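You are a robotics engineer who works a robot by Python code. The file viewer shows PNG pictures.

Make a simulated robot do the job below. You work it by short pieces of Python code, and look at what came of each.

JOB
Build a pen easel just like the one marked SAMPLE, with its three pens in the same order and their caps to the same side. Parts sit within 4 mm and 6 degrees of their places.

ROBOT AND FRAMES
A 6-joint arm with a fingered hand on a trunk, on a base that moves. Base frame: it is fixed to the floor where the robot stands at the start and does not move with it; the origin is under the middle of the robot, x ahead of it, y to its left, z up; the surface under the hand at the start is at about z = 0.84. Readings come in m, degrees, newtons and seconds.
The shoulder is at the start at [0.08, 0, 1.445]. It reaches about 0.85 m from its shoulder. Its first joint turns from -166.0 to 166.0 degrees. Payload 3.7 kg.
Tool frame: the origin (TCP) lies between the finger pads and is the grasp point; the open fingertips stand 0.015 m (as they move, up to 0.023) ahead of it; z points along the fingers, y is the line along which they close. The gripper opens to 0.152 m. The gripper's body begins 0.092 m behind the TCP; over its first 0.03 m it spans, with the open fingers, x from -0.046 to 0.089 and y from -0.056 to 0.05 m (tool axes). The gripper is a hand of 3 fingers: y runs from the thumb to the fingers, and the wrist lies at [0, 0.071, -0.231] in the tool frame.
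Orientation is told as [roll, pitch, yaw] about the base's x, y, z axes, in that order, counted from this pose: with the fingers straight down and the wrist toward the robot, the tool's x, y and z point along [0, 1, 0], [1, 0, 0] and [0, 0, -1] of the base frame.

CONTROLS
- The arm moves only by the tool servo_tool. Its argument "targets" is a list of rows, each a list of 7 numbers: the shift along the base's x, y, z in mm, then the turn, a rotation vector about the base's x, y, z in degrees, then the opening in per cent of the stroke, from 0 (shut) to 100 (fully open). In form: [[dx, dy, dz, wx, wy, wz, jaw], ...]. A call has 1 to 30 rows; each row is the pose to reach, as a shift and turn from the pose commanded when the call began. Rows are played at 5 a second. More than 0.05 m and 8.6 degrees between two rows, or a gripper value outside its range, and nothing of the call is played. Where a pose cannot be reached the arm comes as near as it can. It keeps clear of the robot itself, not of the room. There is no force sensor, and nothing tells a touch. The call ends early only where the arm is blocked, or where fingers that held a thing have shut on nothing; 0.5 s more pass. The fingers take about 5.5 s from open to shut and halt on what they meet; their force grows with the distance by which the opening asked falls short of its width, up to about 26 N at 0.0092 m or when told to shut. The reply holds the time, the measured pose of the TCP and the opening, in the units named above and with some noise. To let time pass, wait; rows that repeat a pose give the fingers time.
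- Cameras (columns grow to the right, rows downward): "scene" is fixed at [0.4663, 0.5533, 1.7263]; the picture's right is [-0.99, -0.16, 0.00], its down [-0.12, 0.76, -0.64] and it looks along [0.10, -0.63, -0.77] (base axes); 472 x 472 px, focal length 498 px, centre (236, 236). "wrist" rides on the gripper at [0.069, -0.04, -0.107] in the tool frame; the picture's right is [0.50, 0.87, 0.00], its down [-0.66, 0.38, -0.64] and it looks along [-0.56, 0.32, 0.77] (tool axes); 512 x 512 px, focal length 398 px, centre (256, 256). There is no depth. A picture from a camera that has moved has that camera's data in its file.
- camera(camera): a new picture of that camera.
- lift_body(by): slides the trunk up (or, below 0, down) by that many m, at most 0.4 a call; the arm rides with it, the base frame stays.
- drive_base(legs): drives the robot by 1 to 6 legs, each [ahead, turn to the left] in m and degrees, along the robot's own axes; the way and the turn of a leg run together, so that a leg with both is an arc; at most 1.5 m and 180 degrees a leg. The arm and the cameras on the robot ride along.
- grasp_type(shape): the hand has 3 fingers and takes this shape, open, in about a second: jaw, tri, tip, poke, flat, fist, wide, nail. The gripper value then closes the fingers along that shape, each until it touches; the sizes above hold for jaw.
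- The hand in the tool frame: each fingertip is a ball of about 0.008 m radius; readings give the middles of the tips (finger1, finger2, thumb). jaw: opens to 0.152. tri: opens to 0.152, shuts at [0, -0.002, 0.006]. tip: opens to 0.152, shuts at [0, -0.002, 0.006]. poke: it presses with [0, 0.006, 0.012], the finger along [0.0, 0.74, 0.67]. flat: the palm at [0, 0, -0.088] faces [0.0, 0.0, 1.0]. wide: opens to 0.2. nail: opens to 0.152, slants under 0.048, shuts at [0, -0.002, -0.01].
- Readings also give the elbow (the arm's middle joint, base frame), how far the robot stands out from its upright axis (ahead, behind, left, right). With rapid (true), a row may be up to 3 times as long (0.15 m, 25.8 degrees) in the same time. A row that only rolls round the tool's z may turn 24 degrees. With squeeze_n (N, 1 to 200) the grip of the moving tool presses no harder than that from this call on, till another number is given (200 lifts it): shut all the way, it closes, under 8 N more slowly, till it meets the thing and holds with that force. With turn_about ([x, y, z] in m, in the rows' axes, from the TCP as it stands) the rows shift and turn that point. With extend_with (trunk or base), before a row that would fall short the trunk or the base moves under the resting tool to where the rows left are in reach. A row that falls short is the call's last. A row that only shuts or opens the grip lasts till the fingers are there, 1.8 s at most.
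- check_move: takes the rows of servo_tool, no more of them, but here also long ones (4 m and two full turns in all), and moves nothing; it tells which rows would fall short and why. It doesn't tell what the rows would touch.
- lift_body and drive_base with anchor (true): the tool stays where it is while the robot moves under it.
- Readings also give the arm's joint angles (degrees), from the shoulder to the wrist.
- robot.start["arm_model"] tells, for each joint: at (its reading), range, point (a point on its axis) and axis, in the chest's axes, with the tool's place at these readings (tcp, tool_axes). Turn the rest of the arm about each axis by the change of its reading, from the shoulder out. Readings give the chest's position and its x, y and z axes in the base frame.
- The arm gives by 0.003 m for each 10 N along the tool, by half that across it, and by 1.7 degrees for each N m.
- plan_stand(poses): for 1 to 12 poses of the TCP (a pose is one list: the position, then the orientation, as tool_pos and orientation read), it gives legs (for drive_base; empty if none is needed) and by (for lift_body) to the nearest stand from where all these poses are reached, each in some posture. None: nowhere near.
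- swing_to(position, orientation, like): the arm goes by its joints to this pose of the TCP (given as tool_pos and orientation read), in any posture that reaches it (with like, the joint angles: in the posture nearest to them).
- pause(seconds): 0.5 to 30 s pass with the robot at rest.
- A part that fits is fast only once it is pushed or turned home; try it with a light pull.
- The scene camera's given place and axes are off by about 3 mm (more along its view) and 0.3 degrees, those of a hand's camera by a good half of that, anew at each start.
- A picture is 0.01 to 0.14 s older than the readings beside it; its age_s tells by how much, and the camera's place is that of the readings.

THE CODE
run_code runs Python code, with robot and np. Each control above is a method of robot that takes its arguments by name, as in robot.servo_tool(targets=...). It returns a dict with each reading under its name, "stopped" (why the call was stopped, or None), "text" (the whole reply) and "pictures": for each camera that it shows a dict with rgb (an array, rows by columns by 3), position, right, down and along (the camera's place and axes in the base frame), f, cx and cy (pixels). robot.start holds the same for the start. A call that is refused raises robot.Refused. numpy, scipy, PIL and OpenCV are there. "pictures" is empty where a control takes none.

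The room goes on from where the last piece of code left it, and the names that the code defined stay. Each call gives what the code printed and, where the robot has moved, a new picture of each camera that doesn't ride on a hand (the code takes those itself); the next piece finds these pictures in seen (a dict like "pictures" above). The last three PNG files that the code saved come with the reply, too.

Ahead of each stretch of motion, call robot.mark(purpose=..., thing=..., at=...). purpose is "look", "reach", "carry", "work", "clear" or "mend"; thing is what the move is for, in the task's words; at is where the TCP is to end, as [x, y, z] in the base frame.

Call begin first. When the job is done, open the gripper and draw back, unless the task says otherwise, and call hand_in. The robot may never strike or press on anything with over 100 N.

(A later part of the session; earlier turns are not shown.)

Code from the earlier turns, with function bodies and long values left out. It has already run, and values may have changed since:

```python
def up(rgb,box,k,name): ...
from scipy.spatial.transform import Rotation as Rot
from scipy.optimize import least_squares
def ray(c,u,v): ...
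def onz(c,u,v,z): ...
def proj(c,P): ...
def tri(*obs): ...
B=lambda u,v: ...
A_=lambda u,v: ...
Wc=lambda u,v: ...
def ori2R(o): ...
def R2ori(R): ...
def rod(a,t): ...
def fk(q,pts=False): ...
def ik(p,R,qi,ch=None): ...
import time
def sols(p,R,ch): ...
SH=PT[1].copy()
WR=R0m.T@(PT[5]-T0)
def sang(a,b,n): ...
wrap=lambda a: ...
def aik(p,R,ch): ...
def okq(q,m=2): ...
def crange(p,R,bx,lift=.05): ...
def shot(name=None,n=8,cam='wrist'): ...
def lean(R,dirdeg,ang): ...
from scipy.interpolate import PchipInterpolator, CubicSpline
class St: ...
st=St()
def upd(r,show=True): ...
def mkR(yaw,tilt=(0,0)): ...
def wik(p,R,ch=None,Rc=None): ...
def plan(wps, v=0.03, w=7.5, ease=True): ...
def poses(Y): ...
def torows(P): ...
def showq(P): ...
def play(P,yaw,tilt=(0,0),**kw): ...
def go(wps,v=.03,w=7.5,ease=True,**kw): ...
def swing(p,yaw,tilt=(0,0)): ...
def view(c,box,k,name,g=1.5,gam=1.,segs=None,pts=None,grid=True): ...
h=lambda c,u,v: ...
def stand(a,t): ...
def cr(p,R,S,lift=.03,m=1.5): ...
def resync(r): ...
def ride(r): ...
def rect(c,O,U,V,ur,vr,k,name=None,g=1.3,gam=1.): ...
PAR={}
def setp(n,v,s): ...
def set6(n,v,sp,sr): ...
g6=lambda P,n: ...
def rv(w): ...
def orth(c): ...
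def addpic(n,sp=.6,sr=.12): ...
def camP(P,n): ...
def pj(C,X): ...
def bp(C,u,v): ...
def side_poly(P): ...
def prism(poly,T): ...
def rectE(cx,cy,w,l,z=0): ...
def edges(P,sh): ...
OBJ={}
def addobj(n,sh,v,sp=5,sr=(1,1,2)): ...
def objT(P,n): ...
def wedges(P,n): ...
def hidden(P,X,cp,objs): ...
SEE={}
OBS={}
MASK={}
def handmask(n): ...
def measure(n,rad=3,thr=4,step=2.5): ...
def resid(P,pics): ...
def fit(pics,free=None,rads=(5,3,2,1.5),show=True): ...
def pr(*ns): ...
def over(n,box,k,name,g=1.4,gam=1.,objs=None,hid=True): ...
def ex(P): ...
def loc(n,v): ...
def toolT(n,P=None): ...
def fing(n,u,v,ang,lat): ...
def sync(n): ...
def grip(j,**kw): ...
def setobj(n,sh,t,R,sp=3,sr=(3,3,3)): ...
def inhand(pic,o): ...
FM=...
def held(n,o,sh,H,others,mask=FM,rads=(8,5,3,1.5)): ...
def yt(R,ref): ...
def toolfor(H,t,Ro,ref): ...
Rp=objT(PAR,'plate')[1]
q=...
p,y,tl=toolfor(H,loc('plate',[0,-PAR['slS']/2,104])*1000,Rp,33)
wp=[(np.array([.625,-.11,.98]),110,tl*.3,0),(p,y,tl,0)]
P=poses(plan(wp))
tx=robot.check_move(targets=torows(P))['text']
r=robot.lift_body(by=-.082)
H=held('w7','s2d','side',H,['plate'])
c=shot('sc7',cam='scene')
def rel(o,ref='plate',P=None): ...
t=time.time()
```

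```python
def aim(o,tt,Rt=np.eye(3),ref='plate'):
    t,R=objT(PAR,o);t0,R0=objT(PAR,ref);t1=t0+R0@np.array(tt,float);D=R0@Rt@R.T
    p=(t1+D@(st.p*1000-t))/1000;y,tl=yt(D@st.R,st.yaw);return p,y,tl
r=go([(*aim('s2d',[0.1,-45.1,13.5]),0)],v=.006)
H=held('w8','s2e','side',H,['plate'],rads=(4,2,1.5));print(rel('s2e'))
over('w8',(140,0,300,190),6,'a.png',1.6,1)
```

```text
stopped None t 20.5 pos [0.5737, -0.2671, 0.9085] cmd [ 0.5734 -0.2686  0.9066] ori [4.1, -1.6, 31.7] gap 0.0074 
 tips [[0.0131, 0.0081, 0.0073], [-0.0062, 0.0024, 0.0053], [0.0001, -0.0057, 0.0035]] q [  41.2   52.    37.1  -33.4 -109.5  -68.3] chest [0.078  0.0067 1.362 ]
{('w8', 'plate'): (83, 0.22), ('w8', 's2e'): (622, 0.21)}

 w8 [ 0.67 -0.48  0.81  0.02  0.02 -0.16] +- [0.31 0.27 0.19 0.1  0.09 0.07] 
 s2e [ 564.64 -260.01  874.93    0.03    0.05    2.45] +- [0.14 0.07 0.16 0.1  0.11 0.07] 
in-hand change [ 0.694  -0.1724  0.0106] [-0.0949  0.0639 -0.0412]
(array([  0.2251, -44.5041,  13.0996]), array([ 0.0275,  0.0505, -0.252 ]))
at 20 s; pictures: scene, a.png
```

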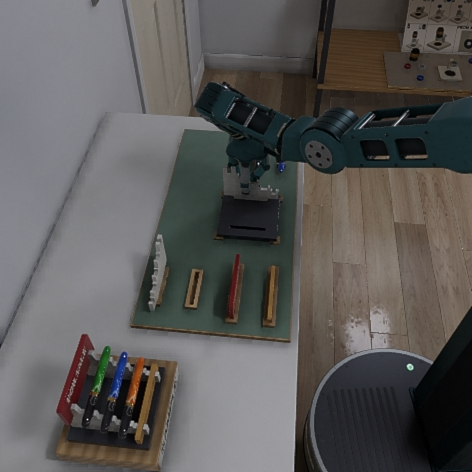

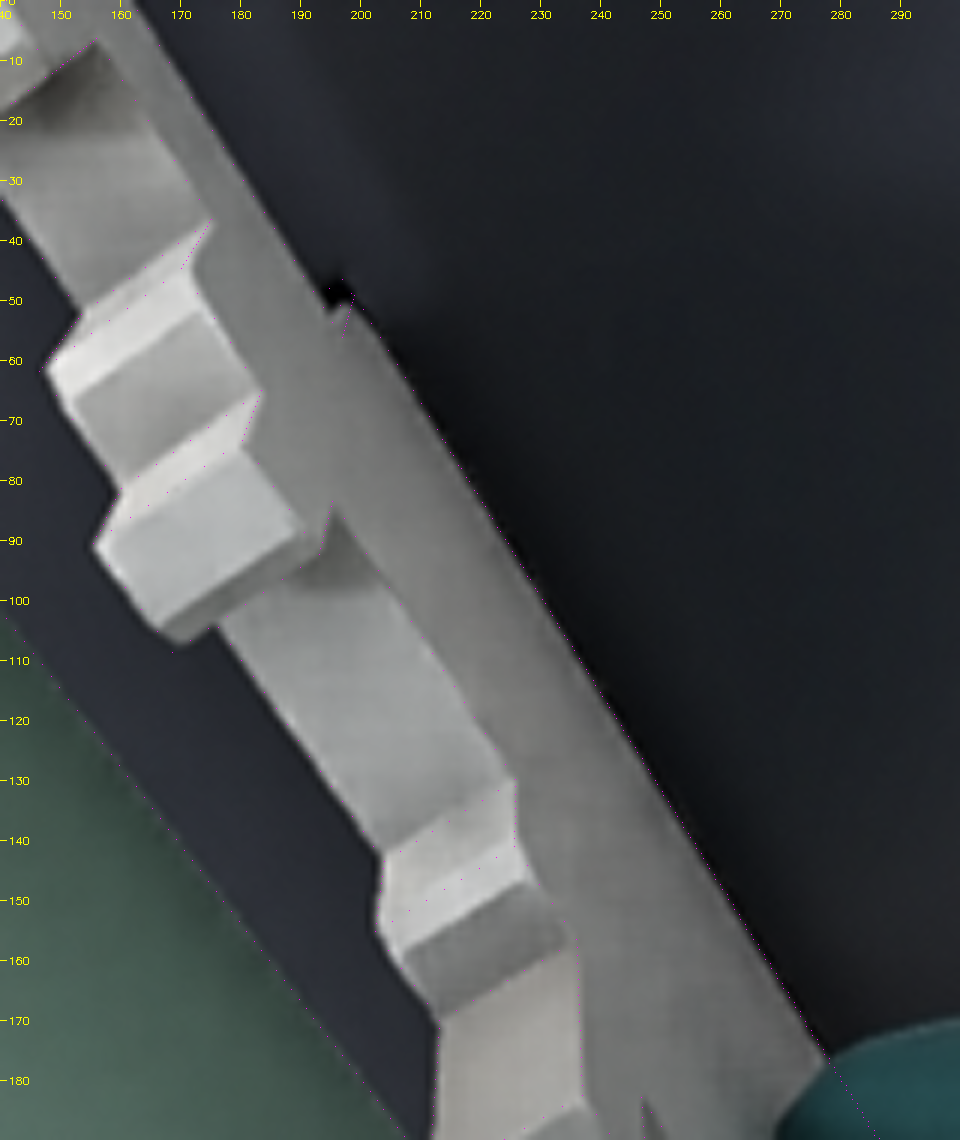

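```python
Rz=rv([0,0,-.08])
a=aim('s2e',[0.1,-45.1,12.3],Rz);b=aim('s2e',[0.1,-45.1,10.5],Rz);c_=aim('s2e',[0.1,-45.1,8.5],Rz);d=aim('s2e',[0.1,-45.1,6.5],Rz)
def rows(L,j,**kw): return play([(p,mkR(y,t),j) for p,y,t in L],L[-1][1],L[-1][2],**kw)
r=rows([a,b,c_,d],0)
H=held('w9','s2f','side',H,['plate'],rads=(6,4,2,1.5));print(rel('s2f'))
over('w9',(140,0,300,190),6,'a.png',1.6,1)
```

```text
stopped None t 21.6 pos [0.5732, -0.2686, 0.9061] cmd [ 0.5733 -0.2691  0.9001] ori [3.8, -1.7, 32.2] gap 0.0075 
 tips [[0.0131, 0.0081, 0.0073], [-0.0062, 0.0024, 0.0053], [0.0001, -0.0057, 0.0035]] q [  41.3   52.3   35.7  -33.3 -108.2  -68. ] chest [0.077  0.0079 1.3619]
{('w9', 'plate'): (81, 0.15), ('w9', 's2f'): (604, 0.19)}

 w9 [-0.88 -0.04  0.21 -0.06 -0.11 -0.06] +- [0.3  0.27 0.17 0.1  0.09 0.07] 
 s2f [ 563.27 -261.63  872.96   -0.22    0.2     2.81] +- [0.13 0.06 0.14 0.1  0.11 0.06] 
in-hand change [ 0.1824 -0.1712 -0.7283] [-0.1937  0.2698  0.0732]
(array([ -1.2194, -46.0616,  11.1316]), array([-0.2241,  0.1987,  0.1022]))
at 22 s; pictures: scene, a.png
```

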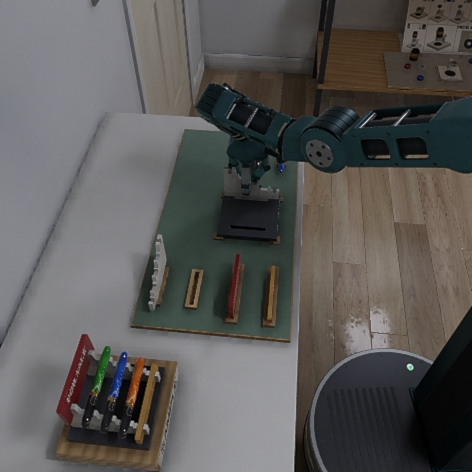

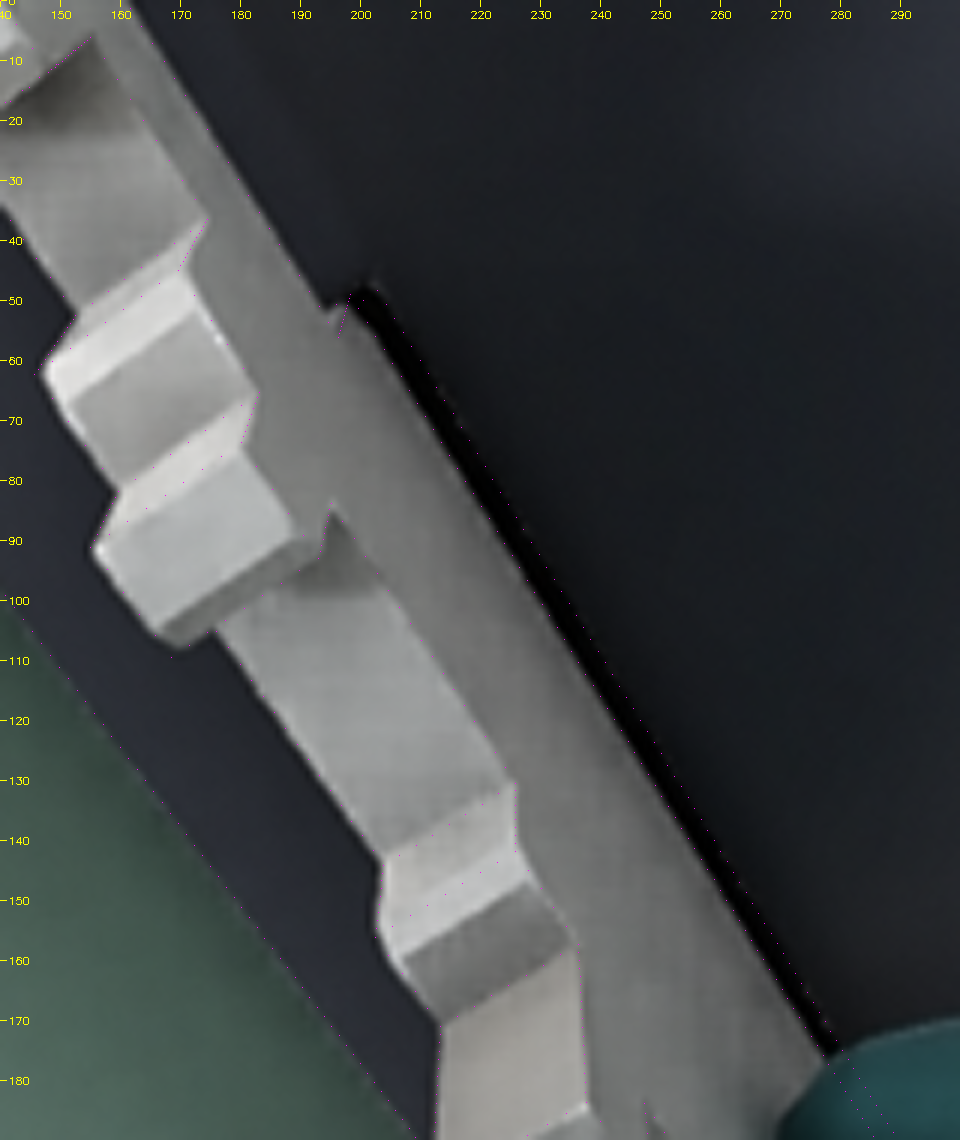

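```python
def nudge(L,j=None,**kw):
    R0=objT(PAR,'plate')[1];j=st.jaw if j is None else j
    return rows([(st.p+R0@np.array(d[:3])/1000,st.yaw+(d[3] if len(d)>3 else 0),st.tilt.copy()) for d in L],j,**kw)
r=nudge([[.3,.2,3.0],[1.1,1.0,3.2]])
H=held('w10','s2g','side',H,['plate'],rads=(6,4,2,1.5));print(rel('s2g'))
over('w10',(140,0,300,190),6,'a.png',1.6,1)
```

```text
stopped None t 22.4 pos [0.5742, -0.2657, 0.904] cmd [ 0.5743 -0.2681  0.9033] ori [3.8, -1.6, 32.3] gap 0.0075 
 tips [[0.0131, 0.0081, 0.0073], [-0.0062, 0.0024, 0.0053], [0.0001, -0.0057, 0.0035]] q [  41.1   52.1   36.1  -33.4 -108.5  -68. ] chest [0.0783 0.0076 1.3618]
{('w10', 'plate'): (86, 0.26), ('w10', 's2g'): (632, 0.22)}

 w10 [-0.42 -0.34 -0.57  0.07  0.05 -0.07] +- [0.29 0.27 0.19 0.09 0.09 0.07] 
 s2g [ 564.8  -260.12  871.09   -0.47    0.01    2.87] +- [0.13 0.07 0.16 0.1  0.11 0.07] 
in-hand change [-0.3334  0.1557  0.6071] [-0.3567 -0.3484 -0.1274]
(array([  0.3723, -44.6295,   9.2627]), array([-0.4718,  0.0125,  0.1658]))
at 23 s; pictures: scene, a.png
```

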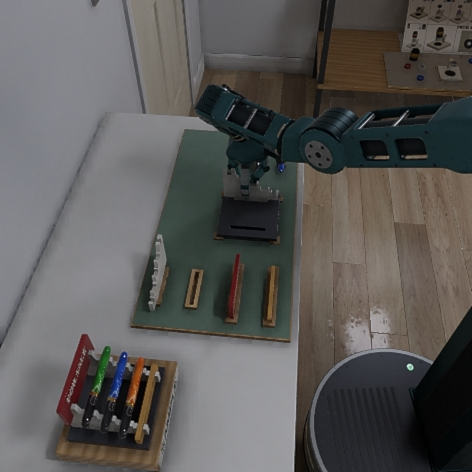

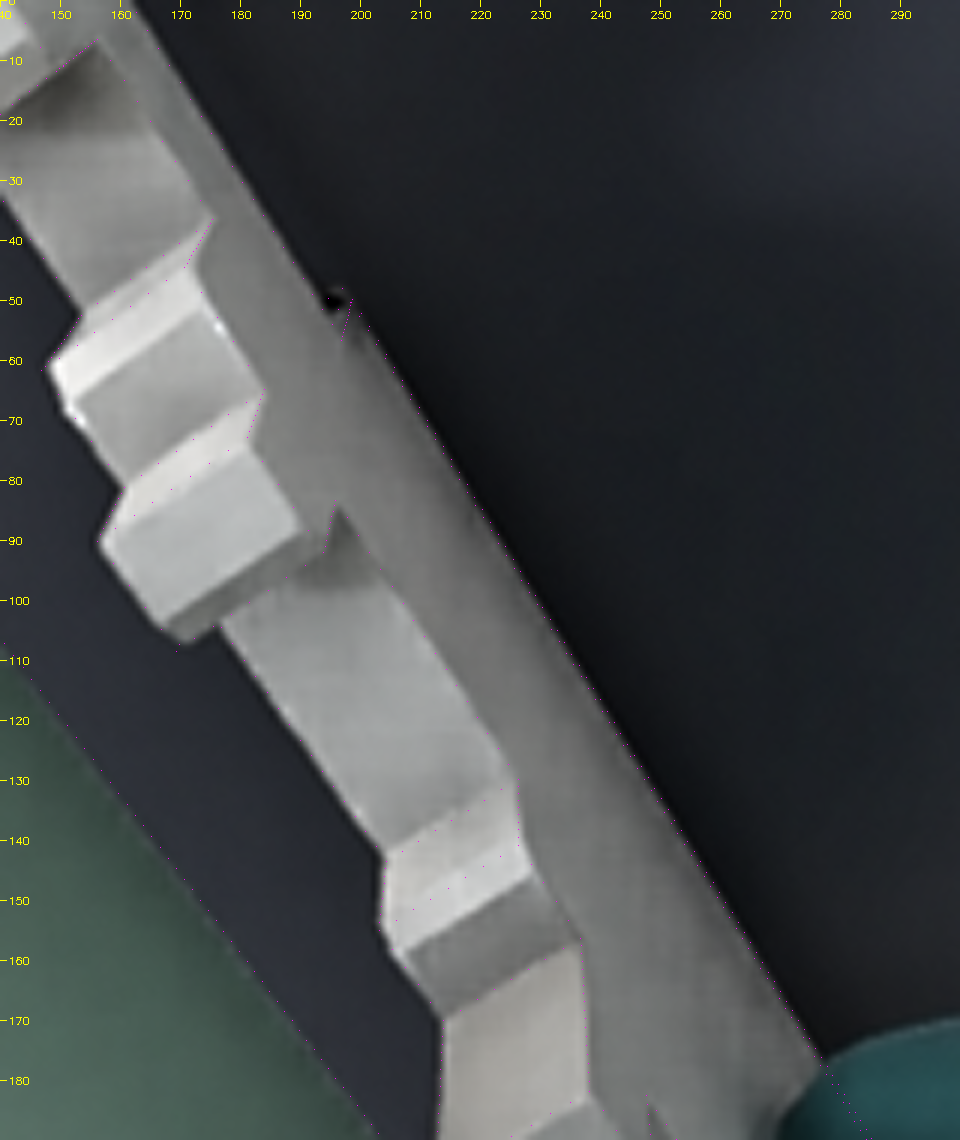

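```python
robot.mark(purpose='work',thing='first white side of the easel',at=(st.p+[0,0,-.0095]).tolist())
r=nudge([[-.1,-.1,-3],[-.1,-.2,-6],[-.1,-.2,-9],[-.1,-.2,-11],[-.1,-.2,-12.3]])
H=held('w11','s2h','side',H,['plate'],rads=(6,4,2,1.5));print(rel('s2h'))
c=shot('sc11',cam='scene');view(c,(195,120,315,250),8,'c.png',1.5)
```

```text
stopped None t 23.8 pos [0.5737, -0.2672, 0.8959] cmd [ 0.5742 -0.2683  0.891 ] ori [3.8, -1.6, 32.3] gap 0.0076 
 tips [[0.0131, 0.0081, 0.0073], [-0.0062, 0.0024, 0.0053], [0.0001, -0.0057, 0.0035]] q [  41.2   53.4   31.1  -32.7 -105.4  -66. ] chest [0.0769 0.0098 1.363 ]
{('w11', 'plate'): (65, 0.3), ('w11', 's2h'): (583, 0.19)}

 w11 [-0.    0.22  0.18 -0.01  0.04  0.04] +- [0.29 0.27 0.17 0.09 0.09 0.08] 
 s2h [ 564.51 -260.2   862.81    0.25    0.09    2.99] +- [0.13 0.06 0.14 0.1  0.11 0.07] 
in-hand change [ 0.4525 -0.0548 -0.5713] [0.6026 0.2756 0.0787]
(array([  0.0808, -44.695 ,   0.9758]), array([0.2449, 0.0938, 0.286 ]))
at 24 s; pictures: scene, c.png
```

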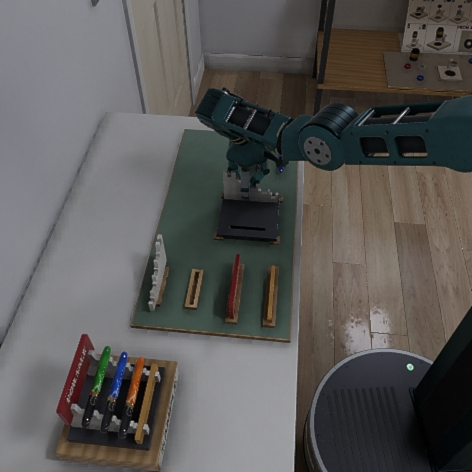

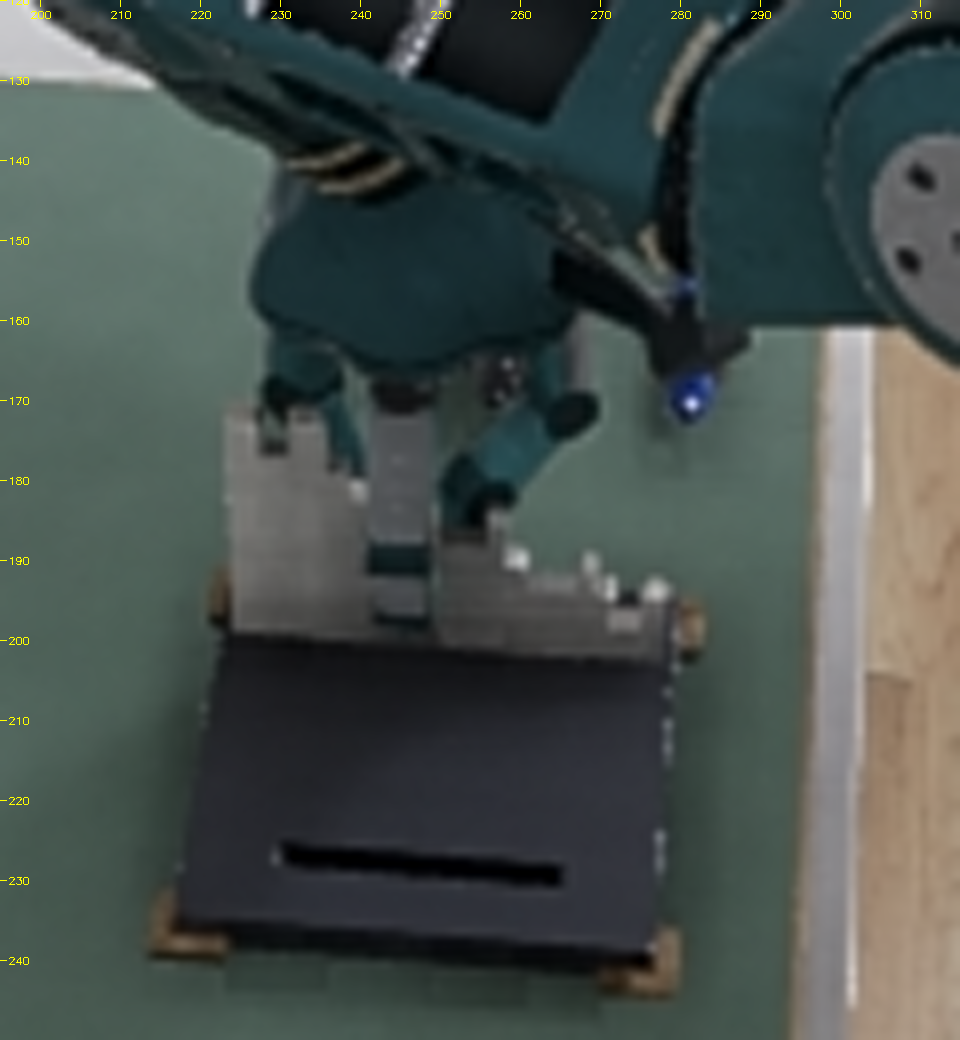

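```python
addpic('sc11');SEE['sc11']=['plate','s2h'];MASK['sc11']=[[(226,140),(272,140),(272,175),(258,189),(251,200),(239,200),(237,180),(226,177)]]
# a shared in-hand pose is not assumed; hide the tab once it is inside
_m=measure
def measure(n,rad=3,**k):
    _m(n,rad,**k)
    for o in list(OBS[n]):
        if OBJ[o]=='side':
            I,Tt,u,nr=OBS[n][o];E=edges(PAR,'side');z=(E[I,0]+(E[I,1]-E[I,0])*Tt[:,None])[:,2]
            if PAR[o+'.z']<PAR['plate.z']+10.5 or o.startswith('smp'):
                k_=z>-.01;OBS[n][o]=(I[k_],Tt[k_],u[k_],nr[k_])
t=time.time();fit(list(SEE),rads=(1.5,1.2),show=False);print(time.time()-t)
pr(*[k for k in PAR if '.' not in k],'mount','scene','plate','s1','s2')
for o in 'defgh': print(rel('s2'+o))
over('sc11',(205,150,295,250),10,'c.png',1.5);over('w11',(130,0,400,340),3,'a.png',2.2,.8)
```

```text
13.204827547073364
k1 0.005 +- 0.002; fs 1.002 +- 0.002; sk1 0.007 +- 0.044; sL 127.63 +- 0.085; sT 7.874 +- 0.012; sH 85.847 +- 0.16; sh0 26.119 +- 0.107; sb0 6.855 +- 0.076; sb1 15.324 +- 0.07; sbz 13.655 +- 0.1; sn 33.941 +- 0.058; snw 15.243 +- 0.033; snz 26.412 +- 0.101; snd 8.661 +- 0.034; spx 25.926 +- 0.027; spz 15.933 +- 0.034; ss0 109.418 +- 0.079; ss1 117.947 +- 0.089; ssz 72.198 +- 0.163; st0 24.346 +- 0.096; st1 103.997 +- 3.0; std 10.493 +- 0.182; pW 135.215 +- 0.219; pL 139.491 +- 0.234; slL 81.066 +- 0.168; slW 8.743 +- 0.034; slS 89.991 +- 0.15; slx 0.332 +- 0.069; pH 14.0 +- 3.0; 
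 mount [ 1.4  -1.95  0.56 -0.03 -0.07 -0.06] +- [0.42 0.73 0.87 0.08 0.1  0.1 ] 
 scene [ 0.19  0.09 -3.77 -0.23 -0.23  0.27] +- [2.39 2.47 2.08 0.12 0.12 0.14] 
 plate [ 562.19 -215.45  862.04    0.      0.      2.69] +- [0.37 0.35 1.05 0.02 0.02 0.12] 
 s1 [721.63   6.56 858.91   0.02  -0.06 -87.28] +- [0.47 0.57 1.07 0.13 0.1  0.13] 
 s2 [646.73   3.37 859.23  -0.02  -0.18  92.71] +- [0.44 0.46 1.05 0.11 0.12 0.13] 
(array([  2.7466, -44.4262,  23.089 ]), array([-0.2253, -0.0342,  0.2365]))
(array([  0.3865, -44.5322,  13.0979]), array([ 0.1201,  0.1121, -0.3755]))
(array([ -0.595 , -45.9605,  10.8569]), array([-0.1727,  0.3177,  0.1172]))
(array([  0.6735, -44.5444,   9.0454]), array([-0.3567,  0.1016,  0.0722]))
(array([  0.1691, -44.6435,   0.7731]), array([0.2915, 0.2135, 0.166 ]))
at 24 s; pictures: c.png, a.png
```

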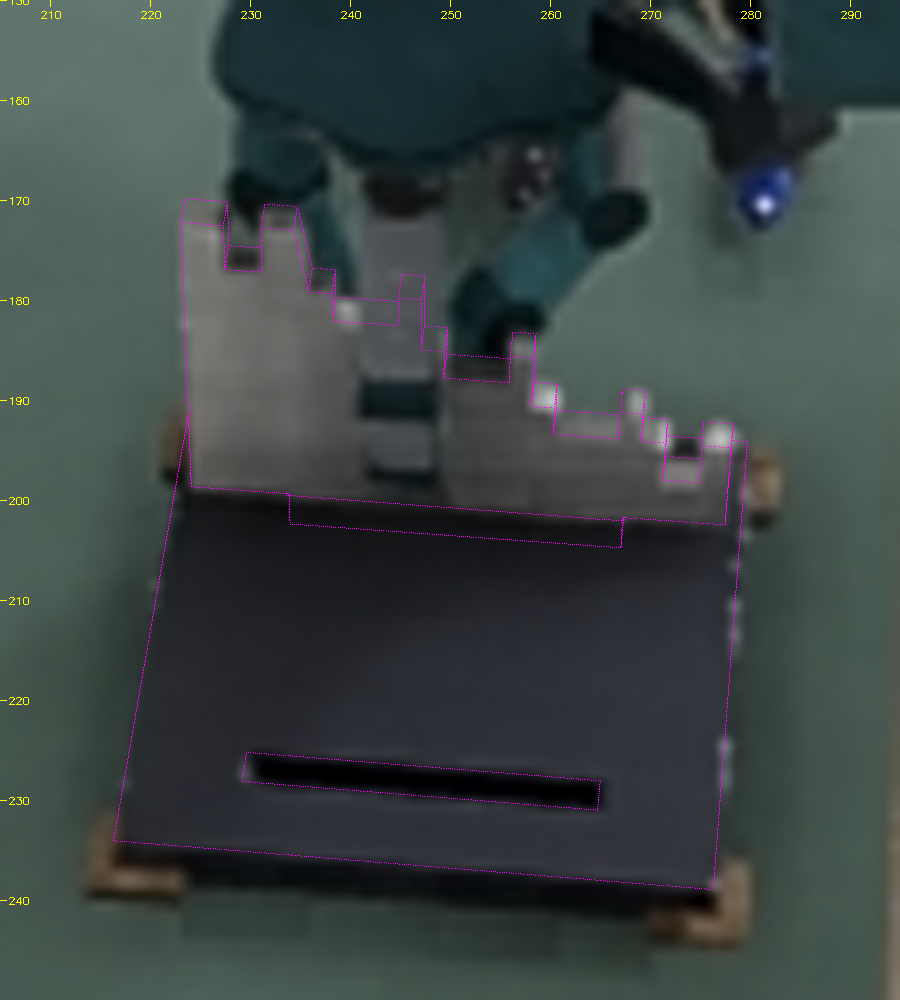

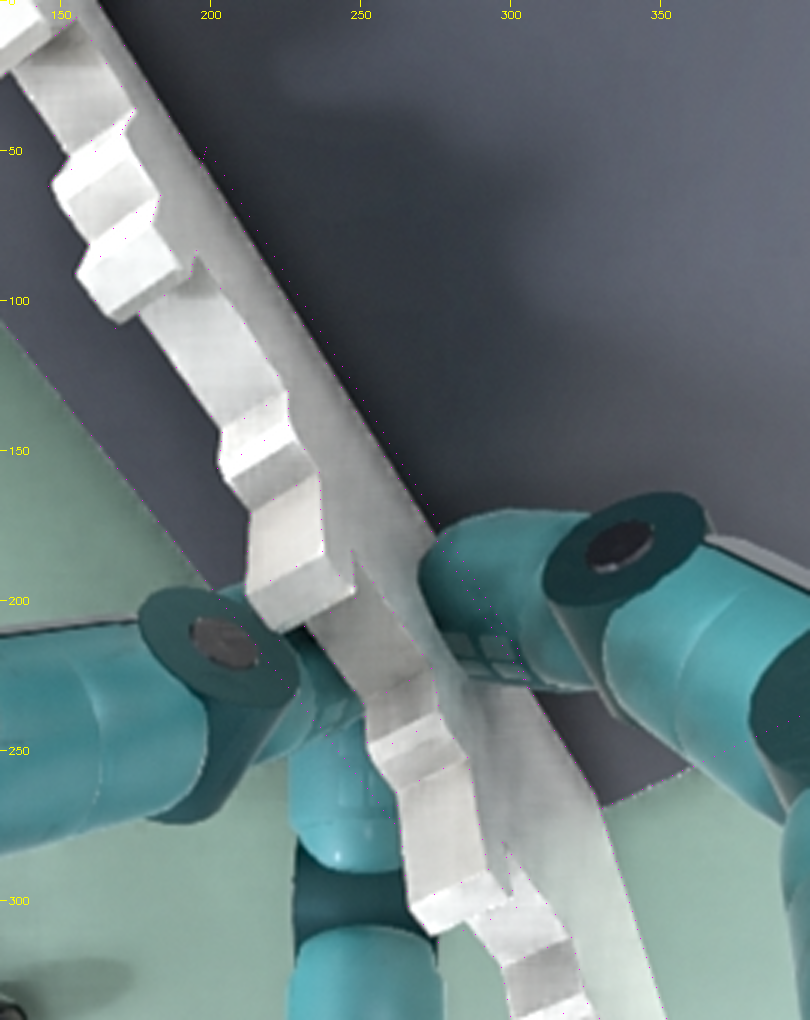

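```python
robot.mark(purpose='clear',thing='first white side of the easel',at=(st.p+[0,0,.085]).tolist())
p=st.p+[0,0,.003]
r=play([(p,st.R,3.),(p,st.R,24.)],st.yaw,st.tilt)
def crn(p,R,lift=.02,m=1.5,down=0.):
    z=[c for c in np.arange(1.15,1.485,.005) if okq(wik(np.array(p)-[0,0,down],R,np.r_[st.ch[:2],c]),m) and okq(wik(np.array(p)+[0,0,lift],R,np.r_[st.ch[:2],c]),m)]
    return f'{z[0]:.3f}-{z[-1]:.3f}({wik(p,R,np.r_[st.ch[:2],z[len(z)//2]])[5]:.1f})' if z else '--'
for L in (0,3,6,9):
    g=loc('s1',[10,-5,35]);pl=loc('plate',[10,40,35])
    print(L,crn(g,lean(mkR(182.7),-87.3,L)),[crn(pl,lean(lean(mkR(272.7),2.7,L),-87.3,k),.025,1.5,.004) for k in (0,2,4)])
c=shot('w12');view(c,(0,0,512,512),2,'a.png',1.5)
```

```text
stopped None t 25.5 pos [0.5745, -0.2655, 0.8964] cmd [ 0.5742 -0.2683  0.894 ] ori [4.0, -1.6, 32.2] gap 0.0363 
 tips [[0.0229, 0.0134, 0.0059], [-0.0226, 0.0123, 0.0061], [-0.0007, -0.0264, 0.0052]] q [  41.1   52.8   32.5  -32.8 -106.2  -66.4] chest [0.0788 0.0079 1.3633]
0 1.470-1.475(168.1) ['1.435-1.465(55.0)', '1.435-1.455(54.3)', '1.430-1.445(53.4)']
3 1.425-1.470(167.4) ['1.430-1.450(57.2)', '1.430-1.440(56.3)', '1.430-1.430(55.1)']
6 1.400-1.470(166.3) ['1.425-1.435(58.9)', '1.425-1.425(57.7)', '--']
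9 1.380-1.465(165.0) ['--', '--', '--']
at 26 s; pictures: scene, a.png
```

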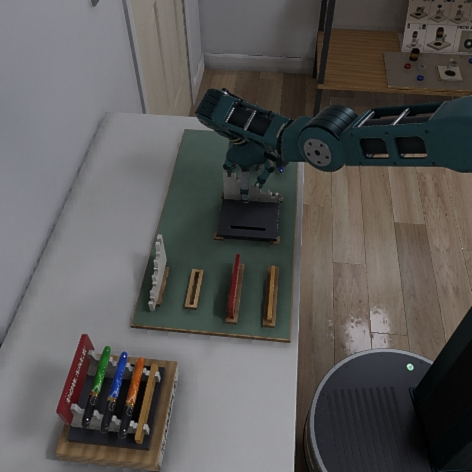

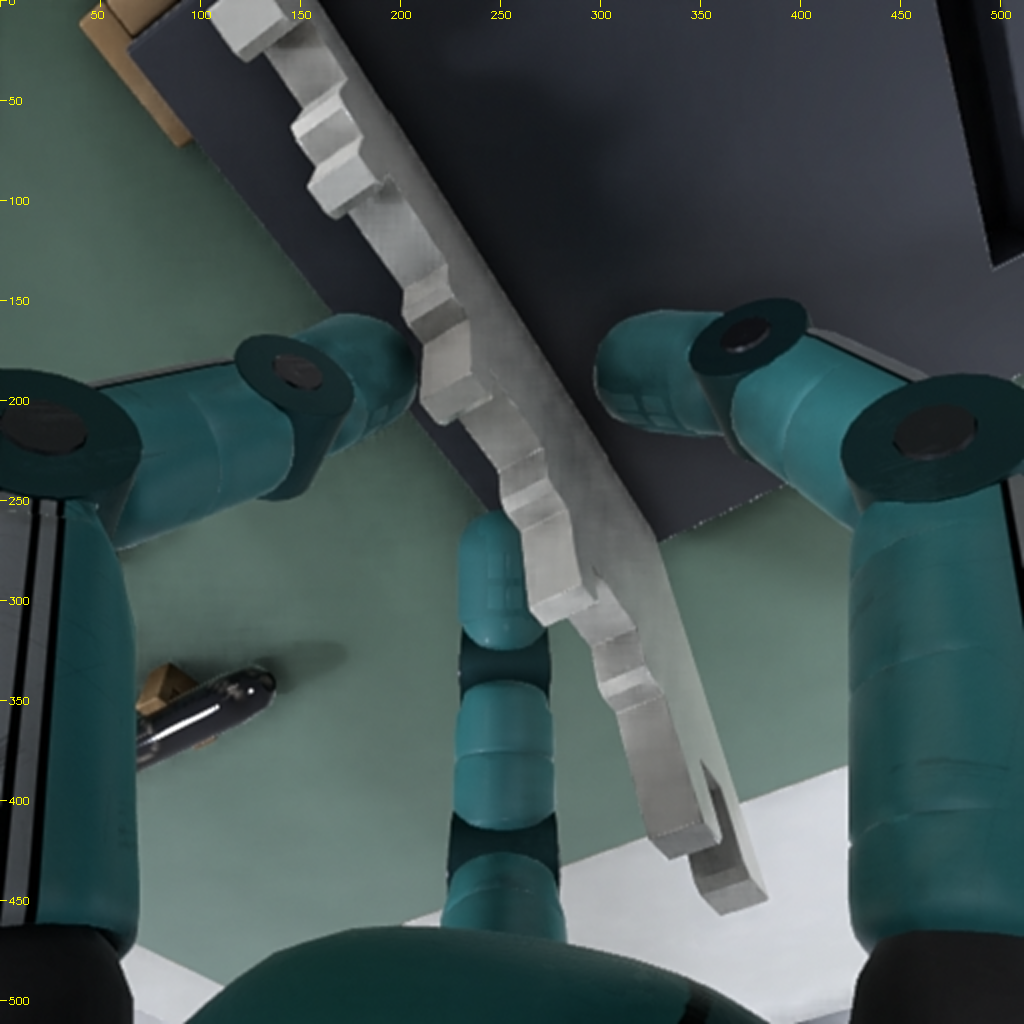

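```python
addpic('w12');setobj('R','side',*objT(PAR,'s2h'));SEE['w12']=['plate','R'];MASK['w12']=[[(0,180),(120,165),(175,185),(160,255),(0,290)],[(340,145),(512,180),(512,512),(420,512),(420,270),(345,220)]]
fit(['w12'],free=['w12','R'],rads=(5,3,1.5));print(rel('R'))
r=robot.lift_body(by=.073);ride(r)
def wq(p,R):
    pl=st.Rc.T@(np.asarray(p)-st.ch);Rl=st.Rc.T@R;W=pl+Rl@WR-SH;d=np.linalg.norm(W)
    if d>.6055: pl=pl-W/d*(d-.6055)
    return aik(pl,Rl,np.zeros(3)),d
def feas(Y,k0=0,k1=1,j6=-111.5,dmax=.599,wp=.25):
    n=len(Y);idx=np.arange(k0,n-k1);m=len(idx);nb=min(7,m)
    s_=(np.arange(m)+1)/(m+1);Bm=np.array([np.sin(np.pi*(k+1)*s_) for k in range(nb)]).T
    def mk(x):
        D=np.zeros((n,4));D[idx]=Bm@x.reshape(nb,4);Z=Y.copy();Z[:,4:6]+=D[:,:2];Z[:,:2]+=D[:,2:]/1000;return Z,D
    def f(x):
        Z,D=mk(x);pen=[]
        for z in Z[idx]:
            q,d=wq(z[:3],mkR(z[3],z[4:6]));pen+=[max(0,j6-q[4])*10,max(0,d-dmax)*1e4,max(0,abs(q[5])-169.5)*10]
        w=np.array([1,1,wp,wp]);Dp=np.r_[np.zeros((2,4)),D,np.zeros((1,4))]
        return np.r_[pen,(D*w).ravel()*.3,(np.diff(Dp,2,axis=0)*w).ravel()*2]
    r=least_squares(f,np.zeros(nb*4),max_nfev=25);return mk(r.x)[0]
def chk(Y):
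    P=poses(Y);PP=[(st.p,st.R,0)]+P
    print('rows',len(P),'max step',max(np.linalg.norm(a[0]-b[0]) for a,b in zip(PP,PP[1:])).round(3),max(np.degrees(Rot.from_matrix(a[1]@b[1].T).magnitude()) for a,b in zip(PP,PP[1:])).round(1))
    Q=P if len(P)<=30 else [P[int(round(i))] for i in np.linspace(0,len(P)-1,30)]
    tx=robot.check_move(targets=torows(Q))['text'];print(tx);return tx.startswith('every')
def runY(Y,**kw): return play(poses(Y),Y[-1][3],Y[-1][4:6],**kw)
tl1=np.array([np.cos(np.radians(2.7)),np.sin(np.radians(2.7))])*3
g1=loc('s1',[10,-4.5,35]);print(g1)
Y=plan([(np.array([.578,-.225,1.0]),-5,(0,0),24),(np.array([.615,-.10,1.005]),-95,(0,0),27),(g1+[-.008,-.008,.078],-170,tl1,28),(g1+[0,0,.045],-177.3,tl1,28)],w=8)
Y=feas(Y);showq(poses(Y));chk(Y)
```

```text
{('w12', 'plate'): (80, 0.14), ('w12', 'R'): (597, 0.17)}
(array([  0.1379, -44.721 ,   0.8603]), array([ 0.1158, -0.0095,  0.0917]))
stopped None t 27.0 pos [0.5731, -0.2653, 0.9677] cmd [ 0.5737 -0.2674  0.9652] ori [4.0, -1.6, 32.2] gap 0.0368 
 tips [[0.0229, 0.0134, 0.0059], [-0.0226, 0.0123, 0.0061], [-0.0007, -0.0264, 0.0052]] q [  41.1   52.8   32.5  -32.8 -106.2  -66.4] chest [0.0783 0.0088 1.4345]
[ 0.7176 -0.0036  0.8939]
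[ 0.5743 -0.2649  0.969 ] [ 3.7 -1.4 28.7] 24.0 [  41.3   54.    30.2  -31.7 -106.9  -62.7] 
[ 0.5757 -0.2592  0.9767] [ 3.4 -1.5 22.6] 24.0 [  41.2   54.1   31.6  -29.7 -111.1  -57.7] 
[ 0.5784 -0.2518  0.986 ] [ 3.3 -1.6 14.8] 24.0 [  41.1   54.9   32.   -26.4 -115.7  -50.8] !!
[ 0.582  -0.2444  0.9937] [ 3.7 -1.7  7.1] 24.0 [  41.2   56.4   30.5  -22.1 -118.9  -43.1] !!
[ 0.5859 -0.2366  0.9988] [ 4.1 -1.5 -0.7] 24.0 [  41.3   58.4   27.3  -17.  -120.7  -34.5] !!
[ 0.5894 -0.228   1.0004] [ 4.1 -0.8 -8.4] 24.0 [  41.2   60.8   22.   -11.7 -120.6  -24.9] !!
[ 0.5924 -0.2182  1.0012] [  2.9   0.1 -16.2] 24.1 [  40.6   61.9   19.6   -6.8 -121.1  -15. ] !!
[ 0.5949 -0.2074  1.002 ] [  0.8   0.8 -24. ] 24.3 [  39.6   60.9   21.9   -2.3 -123.6   -4.6] !!
[ 0.5975 -0.1956  1.0027] [ -1.9   1.3 -31.8] 24.5 [  38.4   60.    24.     2.5 -125.2    6.6] !!
[ 0.6006 -0.1834  1.0032] [ -4.2   1.6 -39.6] 24.8 [  37.3   60.    23.8    7.6 -124.9   17.7] !!
[ 0.6043 -0.171   1.0037] [ -5.6   2.  -47.5] 25.2 [  36.6   60.8   21.8   13.  -123.1   27.8] !!
[ 0.6086 -0.1588  1.0041] [ -6.1   2.7 -55.3] 25.5 [  36.4   61.    21.2   18.8 -121.3   37. ] !!
[ 0.6128 -0.1468  1.0044] [ -5.8   3.5 -63.1] 25.9 [  36.5   58.6   26.5   25.5 -121.5   46.7] !!
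[ 0.6161 -0.135   1.0047] [ -5.    4.2 -70.9] 26.2 [  36.8   54.3   35.5   32.5 -122.1   57.1] !!
[ 0.6183 -0.1234  1.0049] [ -3.8   4.4 -78.7] 26.5 [  37.    49.5   45.9   38.6 -121.4   67.7] !!
[ 0.6194 -0.1122  1.005 ] [ -2.6   3.9 -86.4] 26.8 [  36.8   44.5   56.3   42.8 -119.3   77.8] !!
[ 0.6202 -0.1014  1.005 ] [ -1.2   2.8 -94.2] 27.0 [  36.1   39.9   65.6   44.6 -115.9   86.9] !!
[ 0.6224 -0.0911  1.0048] [  -0.     1.6 -101.9] 27.1 [  34.9   36.4   72.8   44.5 -111.5   95. ] 
[ 0.6276 -0.0813  1.004 ] [   0.8    0.8 -109.7] 27.3 [  33.4   34.    77.2   43.  -106.5  102.4] 
[ 0.6357 -0.0719  1.0027] [   0.9    0.5 -117.5] 27.4 [  31.7   32.9   79.2   40.9 -101.2  109.5] 
[ 0.6461 -0.0628  1.0007] [   0.4    0.6 -125.3] 27.5 [ 30.   32.6  79.1  38.5 -95.7 116.5] 
[ 0.6578 -0.0539  0.998 ] [  -0.5    0.8 -133.1] 27.7 [ 28.4  32.9  77.9  36.  -90.2 123.6] 
[ 0.6698 -0.045   0.9946] [  -1.6    0.9 -140.9] 27.8 [ 26.7  33.4  76.2  33.  -84.7 130.9] 
[ 0.6814 -0.036   0.9902] [  -2.4    1.  -148.6] 27.9 [ 24.9  33.8  74.4  29.4 -79.2 138.5] 
[ 0.6922 -0.027   0.9848] [  -2.9    0.9 -156.4] 27.9 [ 22.9  34.2  72.6  24.8 -74.  146.6] 
[ 0.7022 -0.018   0.9781] [  -3.1    0.6 -164.2] 28.0 [ 20.7  34.6  70.4  19.3 -69.  155.3] 
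[ 0.7112 -0.0092  0.967 ] [  -3.     0.3 -172. ] 28.0 [ 18.5  35.1  67.1  13.1 -63.8 164.8] 
[ 0.7153 -0.0053  0.9483] [  -3.     0.2 -175.6] 28.0 [ 17.4  35.5  62.3  10.2 -58.8 168.9] 
[ 0.7176 -0.0036  0.9389] [  -3.     0.  -177.3] 28.0 [ 17.   36.1  59.4   8.8 -56.2 171. ] 
rows 29 max step 0.019 8.2
would fall short: row 3, 4, 5, 14, 15, 16, 17, 18, 19, 20, 21, 22, 23, 24, 25, 26, 27, 28, 29 (row 3: joint 5 at its end (1 is at the shoulder); short by 0.005 m and 2.0 degrees; another posture of the arm reaches the last pose; with extend_with the robot looks for a place from which the rows are in reach)
fingertips at the last pose, as now bent (base frame): [[0.706, -0.026, 0.936], [0.704, 0.019, 0.938], [0.744, -0.001, 0.937]]
at 27 s; pictures: scene
```

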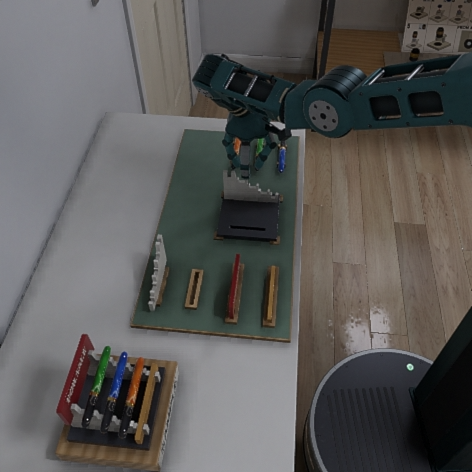

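```python
def wfk(q):
    p,R=fk(q);Rc=Rot.from_matrix(st.Rc).as_matrix();return st.ch+Rc@p,Rot.from_matrix(Rc@R).as_matrix()
def jpath(Q,jaws,v=.03,w=8.):
    Q=np.array([wq(st.p,st.R)[0]]+list(Q));X=np.c_[Q,[st.jaw]+list(jaws)]
    def cost(PP): return np.array([max(np.linalg.norm(a[0]-b[0])/v,np.degrees(Rot.from_matrix(a[1]@b[1].T).magnitude())/w,abs(a[2]-b[2])/3.6) for a,b in zip(PP,PP[1:])])
    F=lambda Z:[(*wfk(x[:6]),x[6]) for x in Z]
    u=np.r_[0,np.cumsum([cost(F(np.linspace(a,b,12))).sum() for a,b in zip(X,X[1:])])]
    f=PchipInterpolator(u,X,axis=0);uu=np.linspace(0,u[-1],250);sl=np.r_[0,np.cumsum(cost(F(f(uu))))]
    n=1
    while True:
        k=np.arange(n);sp=np.minimum(1,np.minimum((k+1)/2.5,(n-k)/3.))
        if sp.sum()>=sl[-1]:break
        n+=1
    return F(f(np.interp(np.cumsum(sp)/sp.sum()*sl[-1],sl,uu)))
def chkP(P):
    PP=[(st.p,st.R,0)]+P
    print('rows',len(P),'max step',max(np.linalg.norm(a[0]-b[0]) for a,b in zip(PP,PP[1:])).round(3),max(np.degrees(Rot.from_matrix(a[1]@b[1].T).magnitude()) for a,b in zip(PP,PP[1:])).round(1))
    Q=P if len(P)<=30 else [P[int(round(i))] for i in np.linspace(0,len(P)-1,30)]
    tx=robot.check_move(targets=torows(Q))['text'];print(tx);return tx.startswith('every')
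tl1=np.array([np.cos(np.radians(2.7)),np.sin(np.radians(2.7))])*3.5
qa=wq(st.p,st.R)[0];qb=wik(g1+[-.004,-.012,.075],mkR(-175,tl1));qc=wik(g1+[0,-.002,.045],mkR(-177.3,tl1));print(qa,qb,qc)
qm=np.array([37,50,44,-5,-108,0.])
P=jpath([qm,qb,qc],[25,28,28]);showq(P);chkP(P)
```

```text
[  41.2698   54.0746   29.0929  -32.6845 -104.5718  -65.0263] [ 18.961   35.7711  66.3528  11.6801 -63.4952 167.5805] [ 17.4284  36.166   59.1377   9.6338 -56.2301 170.4489]
[ 0.581  -0.2651  0.9653] [ 2.6 -2.6 29.2] 24.0 [  41.1   53.9   29.9  -31.1 -105.   -62. ] 
[ 0.5956 -0.2609  0.966 ] [ 0.3 -5.5 24.1] 24.1 [  40.8   53.5   31.4  -27.9 -105.7  -55.9] 
[ 0.6133 -0.2558  0.9679] [-1.9 -9.2 17.7] 24.2 [  40.3   53.1   33.4  -23.8 -106.5  -48.1] 
[ 0.63   -0.2513  0.9709] [ -3.5 -12.9  11.1] 24.4 [  39.8   52.6   35.4  -19.8 -107.1  -40.2] 
[ 0.6452 -0.2473  0.9746] [ -4.4 -16.5   4.2] 24.5 [  39.3   52.1   37.3  -15.8 -107.5  -32. ] 
[ 0.6581 -0.2443  0.9787] [ -4.8 -19.7  -2.9] 24.6 [  38.7   51.6   39.3  -12.1 -107.8  -23.5] 
[ 0.6682 -0.2423  0.9827] [ -5.  -22.5 -10.4] 24.8 [  38.1   51.    41.1   -8.9 -107.9  -14.9] 
[ 0.6748 -0.2418  0.9861] [ -5.2 -24.7 -18. ] 24.9 [  37.5   50.4   42.9   -6.3 -108.    -6.1] 
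[ 0.6774 -0.2431  0.9888] [ -5.8 -26.4 -25.5] 25.0 [  36.8   49.8   44.5   -4.5 -108.     2.8] 
[ 0.6776 -0.2446  0.9908] [ -6.2 -28.1 -33.1] 25.2 [  36.1   49.1   46.    -3.  -107.8   11.7] 
[ 0.6763 -0.2455  0.9922] [ -6.4 -29.8 -40.8] 25.4 [  35.4   48.4   47.5   -1.7 -107.3   20.6] 
[ 0.6737 -0.2455  0.9931] [ -6.2 -31.3 -48.8] 25.5 [  34.8   47.6   48.9   -0.4 -106.6   29.4] 
[ 0.6699 -0.2444  0.9935] [ -5.6 -32.7 -57. ] 25.7 [  34.1   46.9   50.3    0.7 -105.7   38.2] 
[ 0.6653 -0.2419  0.9934] [ -4.6 -33.8 -65.4] 25.9 [  33.4   46.1   51.7    1.9 -104.7   46.9] 
[ 0.6602 -0.2378  0.9927] [ -3.2 -34.7 -74. ] 26.0 [  32.7   45.3   53.     2.9 -103.5   55.6] 
[ 0.6548 -0.2321  0.9915] [ -1.6 -35.1 -82.8] 26.2 [  32.    44.4   54.3    3.9 -102.1   64.3] 
[ 0.6495 -0.2246  0.9897] [  0.2 -35.1 -91.7] 26.4 [  31.3   43.6   55.6    4.8 -100.6   72.9] 
[ 0.6446 -0.2153  0.9873] [   2.   -34.6 -100.6] 26.6 [ 30.6  42.8  56.9   5.7 -98.9  81.5] 
[ 0.6404 -0.2042  0.9843] [   3.6  -33.5 -109.3] 26.7 [ 29.9  42.   58.1   6.5 -97.   90.1] 
[ 0.6373 -0.1913  0.9809] [   5.1  -32.  -117.8] 26.9 [ 29.1  41.1  59.2   7.3 -95.   98.6] 
[ 0.6356 -0.1767  0.9772] [   6.1  -29.9 -126. ] 27.1 [ 28.3  40.3  60.4   8.1 -92.7 107. ] 
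[ 0.6357 -0.1604  0.9733] [   6.7  -27.4 -133.9] 27.2 [ 27.4  39.5  61.4   8.7 -90.3 115.4] 
[ 0.638  -0.1425  0.9694] [   6.8  -24.4 -141.3] 27.4 [ 26.5  38.8  62.5   9.4 -87.6 123.8] 
[ 0.6428 -0.1231  0.9659] [   6.2  -21.1 -148.4] 27.5 [ 25.5  38.   63.4  10.  -84.5 132. ] 
[ 0.6505 -0.1024  0.963 ] [   5.1  -17.4 -155. ] 27.7 [ 24.4  37.4  64.3  10.5 -81.2 140.2] 
[ 0.6616 -0.0803  0.9613] [   3.4  -13.3 -161.2] 27.8 [ 23.2  36.7  65.1  11.  -77.3 148.2] 
[ 0.6768 -0.057   0.9615] [   1.1   -8.8 -167. ] 27.9 [ 21.8  36.2  65.8  11.4 -72.9 156. ] 
[ 0.6957 -0.0339  0.9642] [  -1.5   -4.  -171.9] 28.0 [ 20.3  35.9  66.2  11.6 -67.9 162.9] 
[ 0.716  -0.013   0.9677] [  -3.7    0.6 -175.5] 28.0 [ 18.7  35.8  65.9  11.6 -62.5 168.2] 
[ 0.7176 -0.0078  0.9486] [  -3.7    0.2 -176.8] 28.0 [ 17.8  36.   61.4  10.3 -58.3 169.8] 
[ 0.7176 -0.0056  0.9388] [  -3.5    0.  -177.3] 28.0 [ 17.4  36.2  59.1   9.6 -56.2 170.4] 
rows 31 max step 0.03 8.0
would fall short: row 24, 25, 26, 27, 28, 29, 30 (row 24: joint 5 at its end (1 is at the shoulder); short by 0.016 m and 268.0 degrees; another posture of the arm reaches the last pose; with extend_with the robot looks for a place from which the rows are in reach)
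fingertips at the last pose, as now bent (base frame): [[0.706, -0.028, 0.935], [0.704, 0.017, 0.938], [0.744, -0.003, 0.937]]
at 27 s; pictures: scene
```

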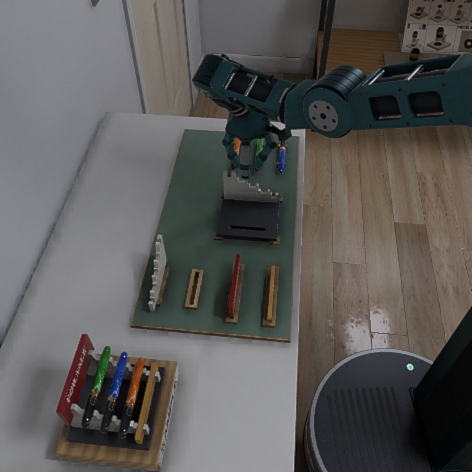

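```python
def torows(P):
    out=[];prev=np.zeros(3)
    for p,R,j in P:
        w=Rot.from_matrix(R@st.R.T).as_rotvec(degrees=True);n=np.linalg.norm(w)
        if n>1e-6:
            w2=w*(1-360/n)
            if np.linalg.norm(w2-prev)<np.linalg.norm(w-prev): w=w2
        prev=w;out.append([*((p-st.p)*1000).tolist(),*w.tolist(),float(np.clip(j,0,100))])
    return out
Qv=[np.array([39.5,55,37,-23,-110,-45.]),np.array([35,56,39,0,-111,10.]),np.array([29,48,52,22,-104,80.]),wik(g1+[-.012,-.012,.088],mkR(-171,tl1)),qc]
P=jpath(Qv,[24.5,25,26,28,28],w=8.2);showq(P);ok=chkP(P)
```

```text
[ 0.5839 -0.2667  0.9712] [ 2.3 -2.7 29.4] 24.1 [  41.    54.2   30.6  -31.4 -105.6  -62.4] 
[ 0.6033 -0.2651  0.9839] [-0.5 -5.6 24.6] 24.2 [  40.6   54.5   33.4  -28.7 -107.5  -57.1] 
[ 0.6256 -0.262   0.9978] [-3.4 -9.4 18.4] 24.4 [  39.9   54.8   36.2  -25.1 -109.5  -49.6] 
[ 0.6444 -0.257   1.0044] [ -5.2 -13.1  11.8] 24.6 [  39.2   55.1   37.3  -21.2 -110.2  -41. ] 
[ 0.6599 -0.2513  1.0086] [ -6.  -16.5   4.7] 24.7 [  38.4   55.4   37.7  -17.1 -110.5  -32. ] 
[ 0.6725 -0.2454  1.0121] [ -6.  -19.3  -2.9] 24.7 [  37.7   55.6   38.   -13.1 -110.7  -22.8] 
[ 0.6823 -0.2394  1.0152] [ -5.4 -21.5 -10.8] 24.8 [  36.9   55.8   38.2   -9.2 -110.8  -13.4] 
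[ 0.6896 -0.2332  1.0179] [ -4.5 -23.  -19.1] 24.9 [  36.2   55.9   38.4   -5.4 -110.9   -4.1] 
[ 0.6945 -0.2268  1.0204] [ -3.5 -23.9 -27.5] 25.0 [  35.4   56.    38.8   -1.7 -111.     5.4] 
[ 0.6976 -0.2198  1.0226] [ -2.4 -24.4 -35.9] 25.1 [  34.6   55.9   39.4    1.8 -110.9   14.8] 
[ 0.6994 -0.2106  1.0227] [ -1.  -24.4 -44.5] 25.2 [  33.8   55.4   40.5    5.6 -110.6   24.3] 
[ 0.6996 -0.1994  1.0209] [  0.6 -23.8 -53. ] 25.3 [  33.1   54.6   42.     9.5 -110.    33.7] 
[ 0.6982 -0.1868  1.0177] [  1.9 -22.6 -61.5] 25.4 [  32.3   53.4   43.8   13.2 -109.1   43. ] 
[ 0.6951 -0.1736  1.0137] [  2.7 -21.1 -69.7] 25.5 [  31.5   52.1   45.8   16.6 -108.    52.4] 
[ 0.6902 -0.1605  1.0095] [  2.7 -19.6 -77.6] 25.7 [  30.7   50.7   47.9   19.4 -106.8   61.7] 
[ 0.6837 -0.1486  1.0054] [  2.  -18.4 -85.4] 25.8 [  29.9   49.3   50.    21.3 -105.4   70.9] 
[ 0.676  -0.1392  1.002 ] [  0.8 -18.1 -92.9] 26.0 [  29.   48.   52.   22. -104.   80.] 
[ 0.6682 -0.1312  0.9989] [  -0.4  -18.5 -100.6] 26.2 [  28.2   46.7   54.    21.9 -102.3   88.9] 
[ 0.6614 -0.1222  0.9953] [  -1.   -18.7 -108.4] 26.4 [  27.4   45.2   56.1   21.7 -100.3   97.5] 
[ 0.656  -0.1123  0.9914] [  -1.3  -18.6 -116.4] 26.6 [ 26.6  43.7  58.4  21.4 -98.  106. ] 
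[ 0.6524 -0.1012  0.9874] [  -1.2  -18.1 -124.5] 26.9 [ 25.9  42.1  60.6  20.9 -95.3 114.4] 
[ 0.651  -0.0892  0.9835] [  -1.   -17.  -132.6] 27.1 [ 25.1  40.5  62.9  20.3 -92.3 122.6] 
[ 0.6523 -0.0763  0.9799] [  -0.9  -15.3 -140.5] 27.3 [ 24.3  39.   65.1  19.6 -88.9 130.7] 
[ 0.6568 -0.0627  0.9772] [  -0.9  -13.  -148.3] 27.6 [ 23.4  37.6  67.1  18.8 -85.  138.7] 
[ 0.6653 -0.0488  0.9757] [  -1.2   -9.9 -155.7] 27.8 [ 22.5  36.3  68.9  17.8 -80.7 146.5] 
[ 0.6785 -0.0346  0.9762] [  -2.    -6.1 -162.6] 27.9 [ 21.4  35.3  70.3  16.5 -75.8 154.1] 
[ 0.6977 -0.0203  0.9797] [  -3.1   -1.4 -169.1] 28.0 [ 20.1  34.7  71.   15.1 -70.  161.3] 
[ 0.7149 -0.0095  0.968 ] [  -3.9    1.1 -174.4] 28.0 [ 18.6  35.2  67.   12.5 -62.7 167.2] 
[ 0.7167 -0.007   0.9485] [  -3.7    0.3 -176.4] 28.0 [ 17.8  35.8  61.8  10.6 -58.5 169.4] 
[ 0.7176 -0.0056  0.9388] [  -3.5    0.  -177.3] 28.0 [ 17.4  36.2  59.1   9.6 -56.2 170.4] 
rows 30 max step 0.026 8.1
every row is in reach
fingertips at the last pose, as now bent (base frame): [[0.706, -0.028, 0.935], [0.704, 0.017, 0.938], [0.744, -0.003, 0.937]]
at 27 s; pictures: scene
```

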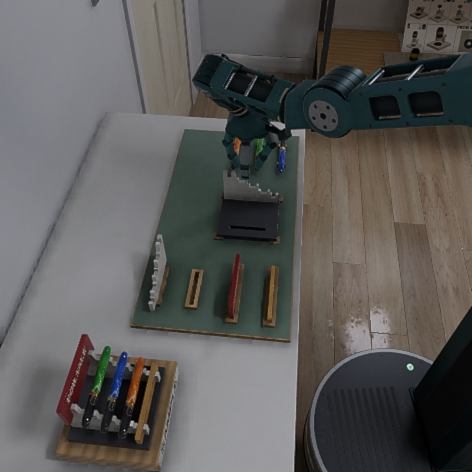

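```python
robot.mark(purpose='reach',thing='second white side of the easel',at=g1.tolist())
r=play(P,-177.3,tl1)
c=shot('w13');addpic('w13');SEE['w13']=['s1'];MASK['w13']=MASK['w12']
fit(['w13'],free=['w13'],rads=(10,6,3,1.5));pr('w13');p,R=toolT('w13');print(p,R2ori(R))
over('w13',(0,0,512,512),2,'a.png')
```

```text
stopped None t 33.3 pos [0.7189, -0.0044, 0.9432] cmd [ 0.7176 -0.0056  0.9388] ori [-3.5, -0.2, -176.6] gap 0.0419 
 tips [[0.0253, 0.015, 0.006], [-0.0252, 0.0135, 0.0062], [-0.0001, -0.0299, 0.0054]] q [ 17.2  36.6  59.2  10.  -56.9 170.1] chest [0.0783 0.0088 1.4345]
{('w13', 's1'): (407, 0.23)}

 w13 [-0.19 -0.75  1.02 -0.13  0.1   0.08] +- [0.1  0.11 0.13 0.04 0.03 0.04] 
[718.6944  -3.9274 942.4284] [  -3.6851   -0.2877 -176.6325]
at 33 s; pictures: scene, a.png
```

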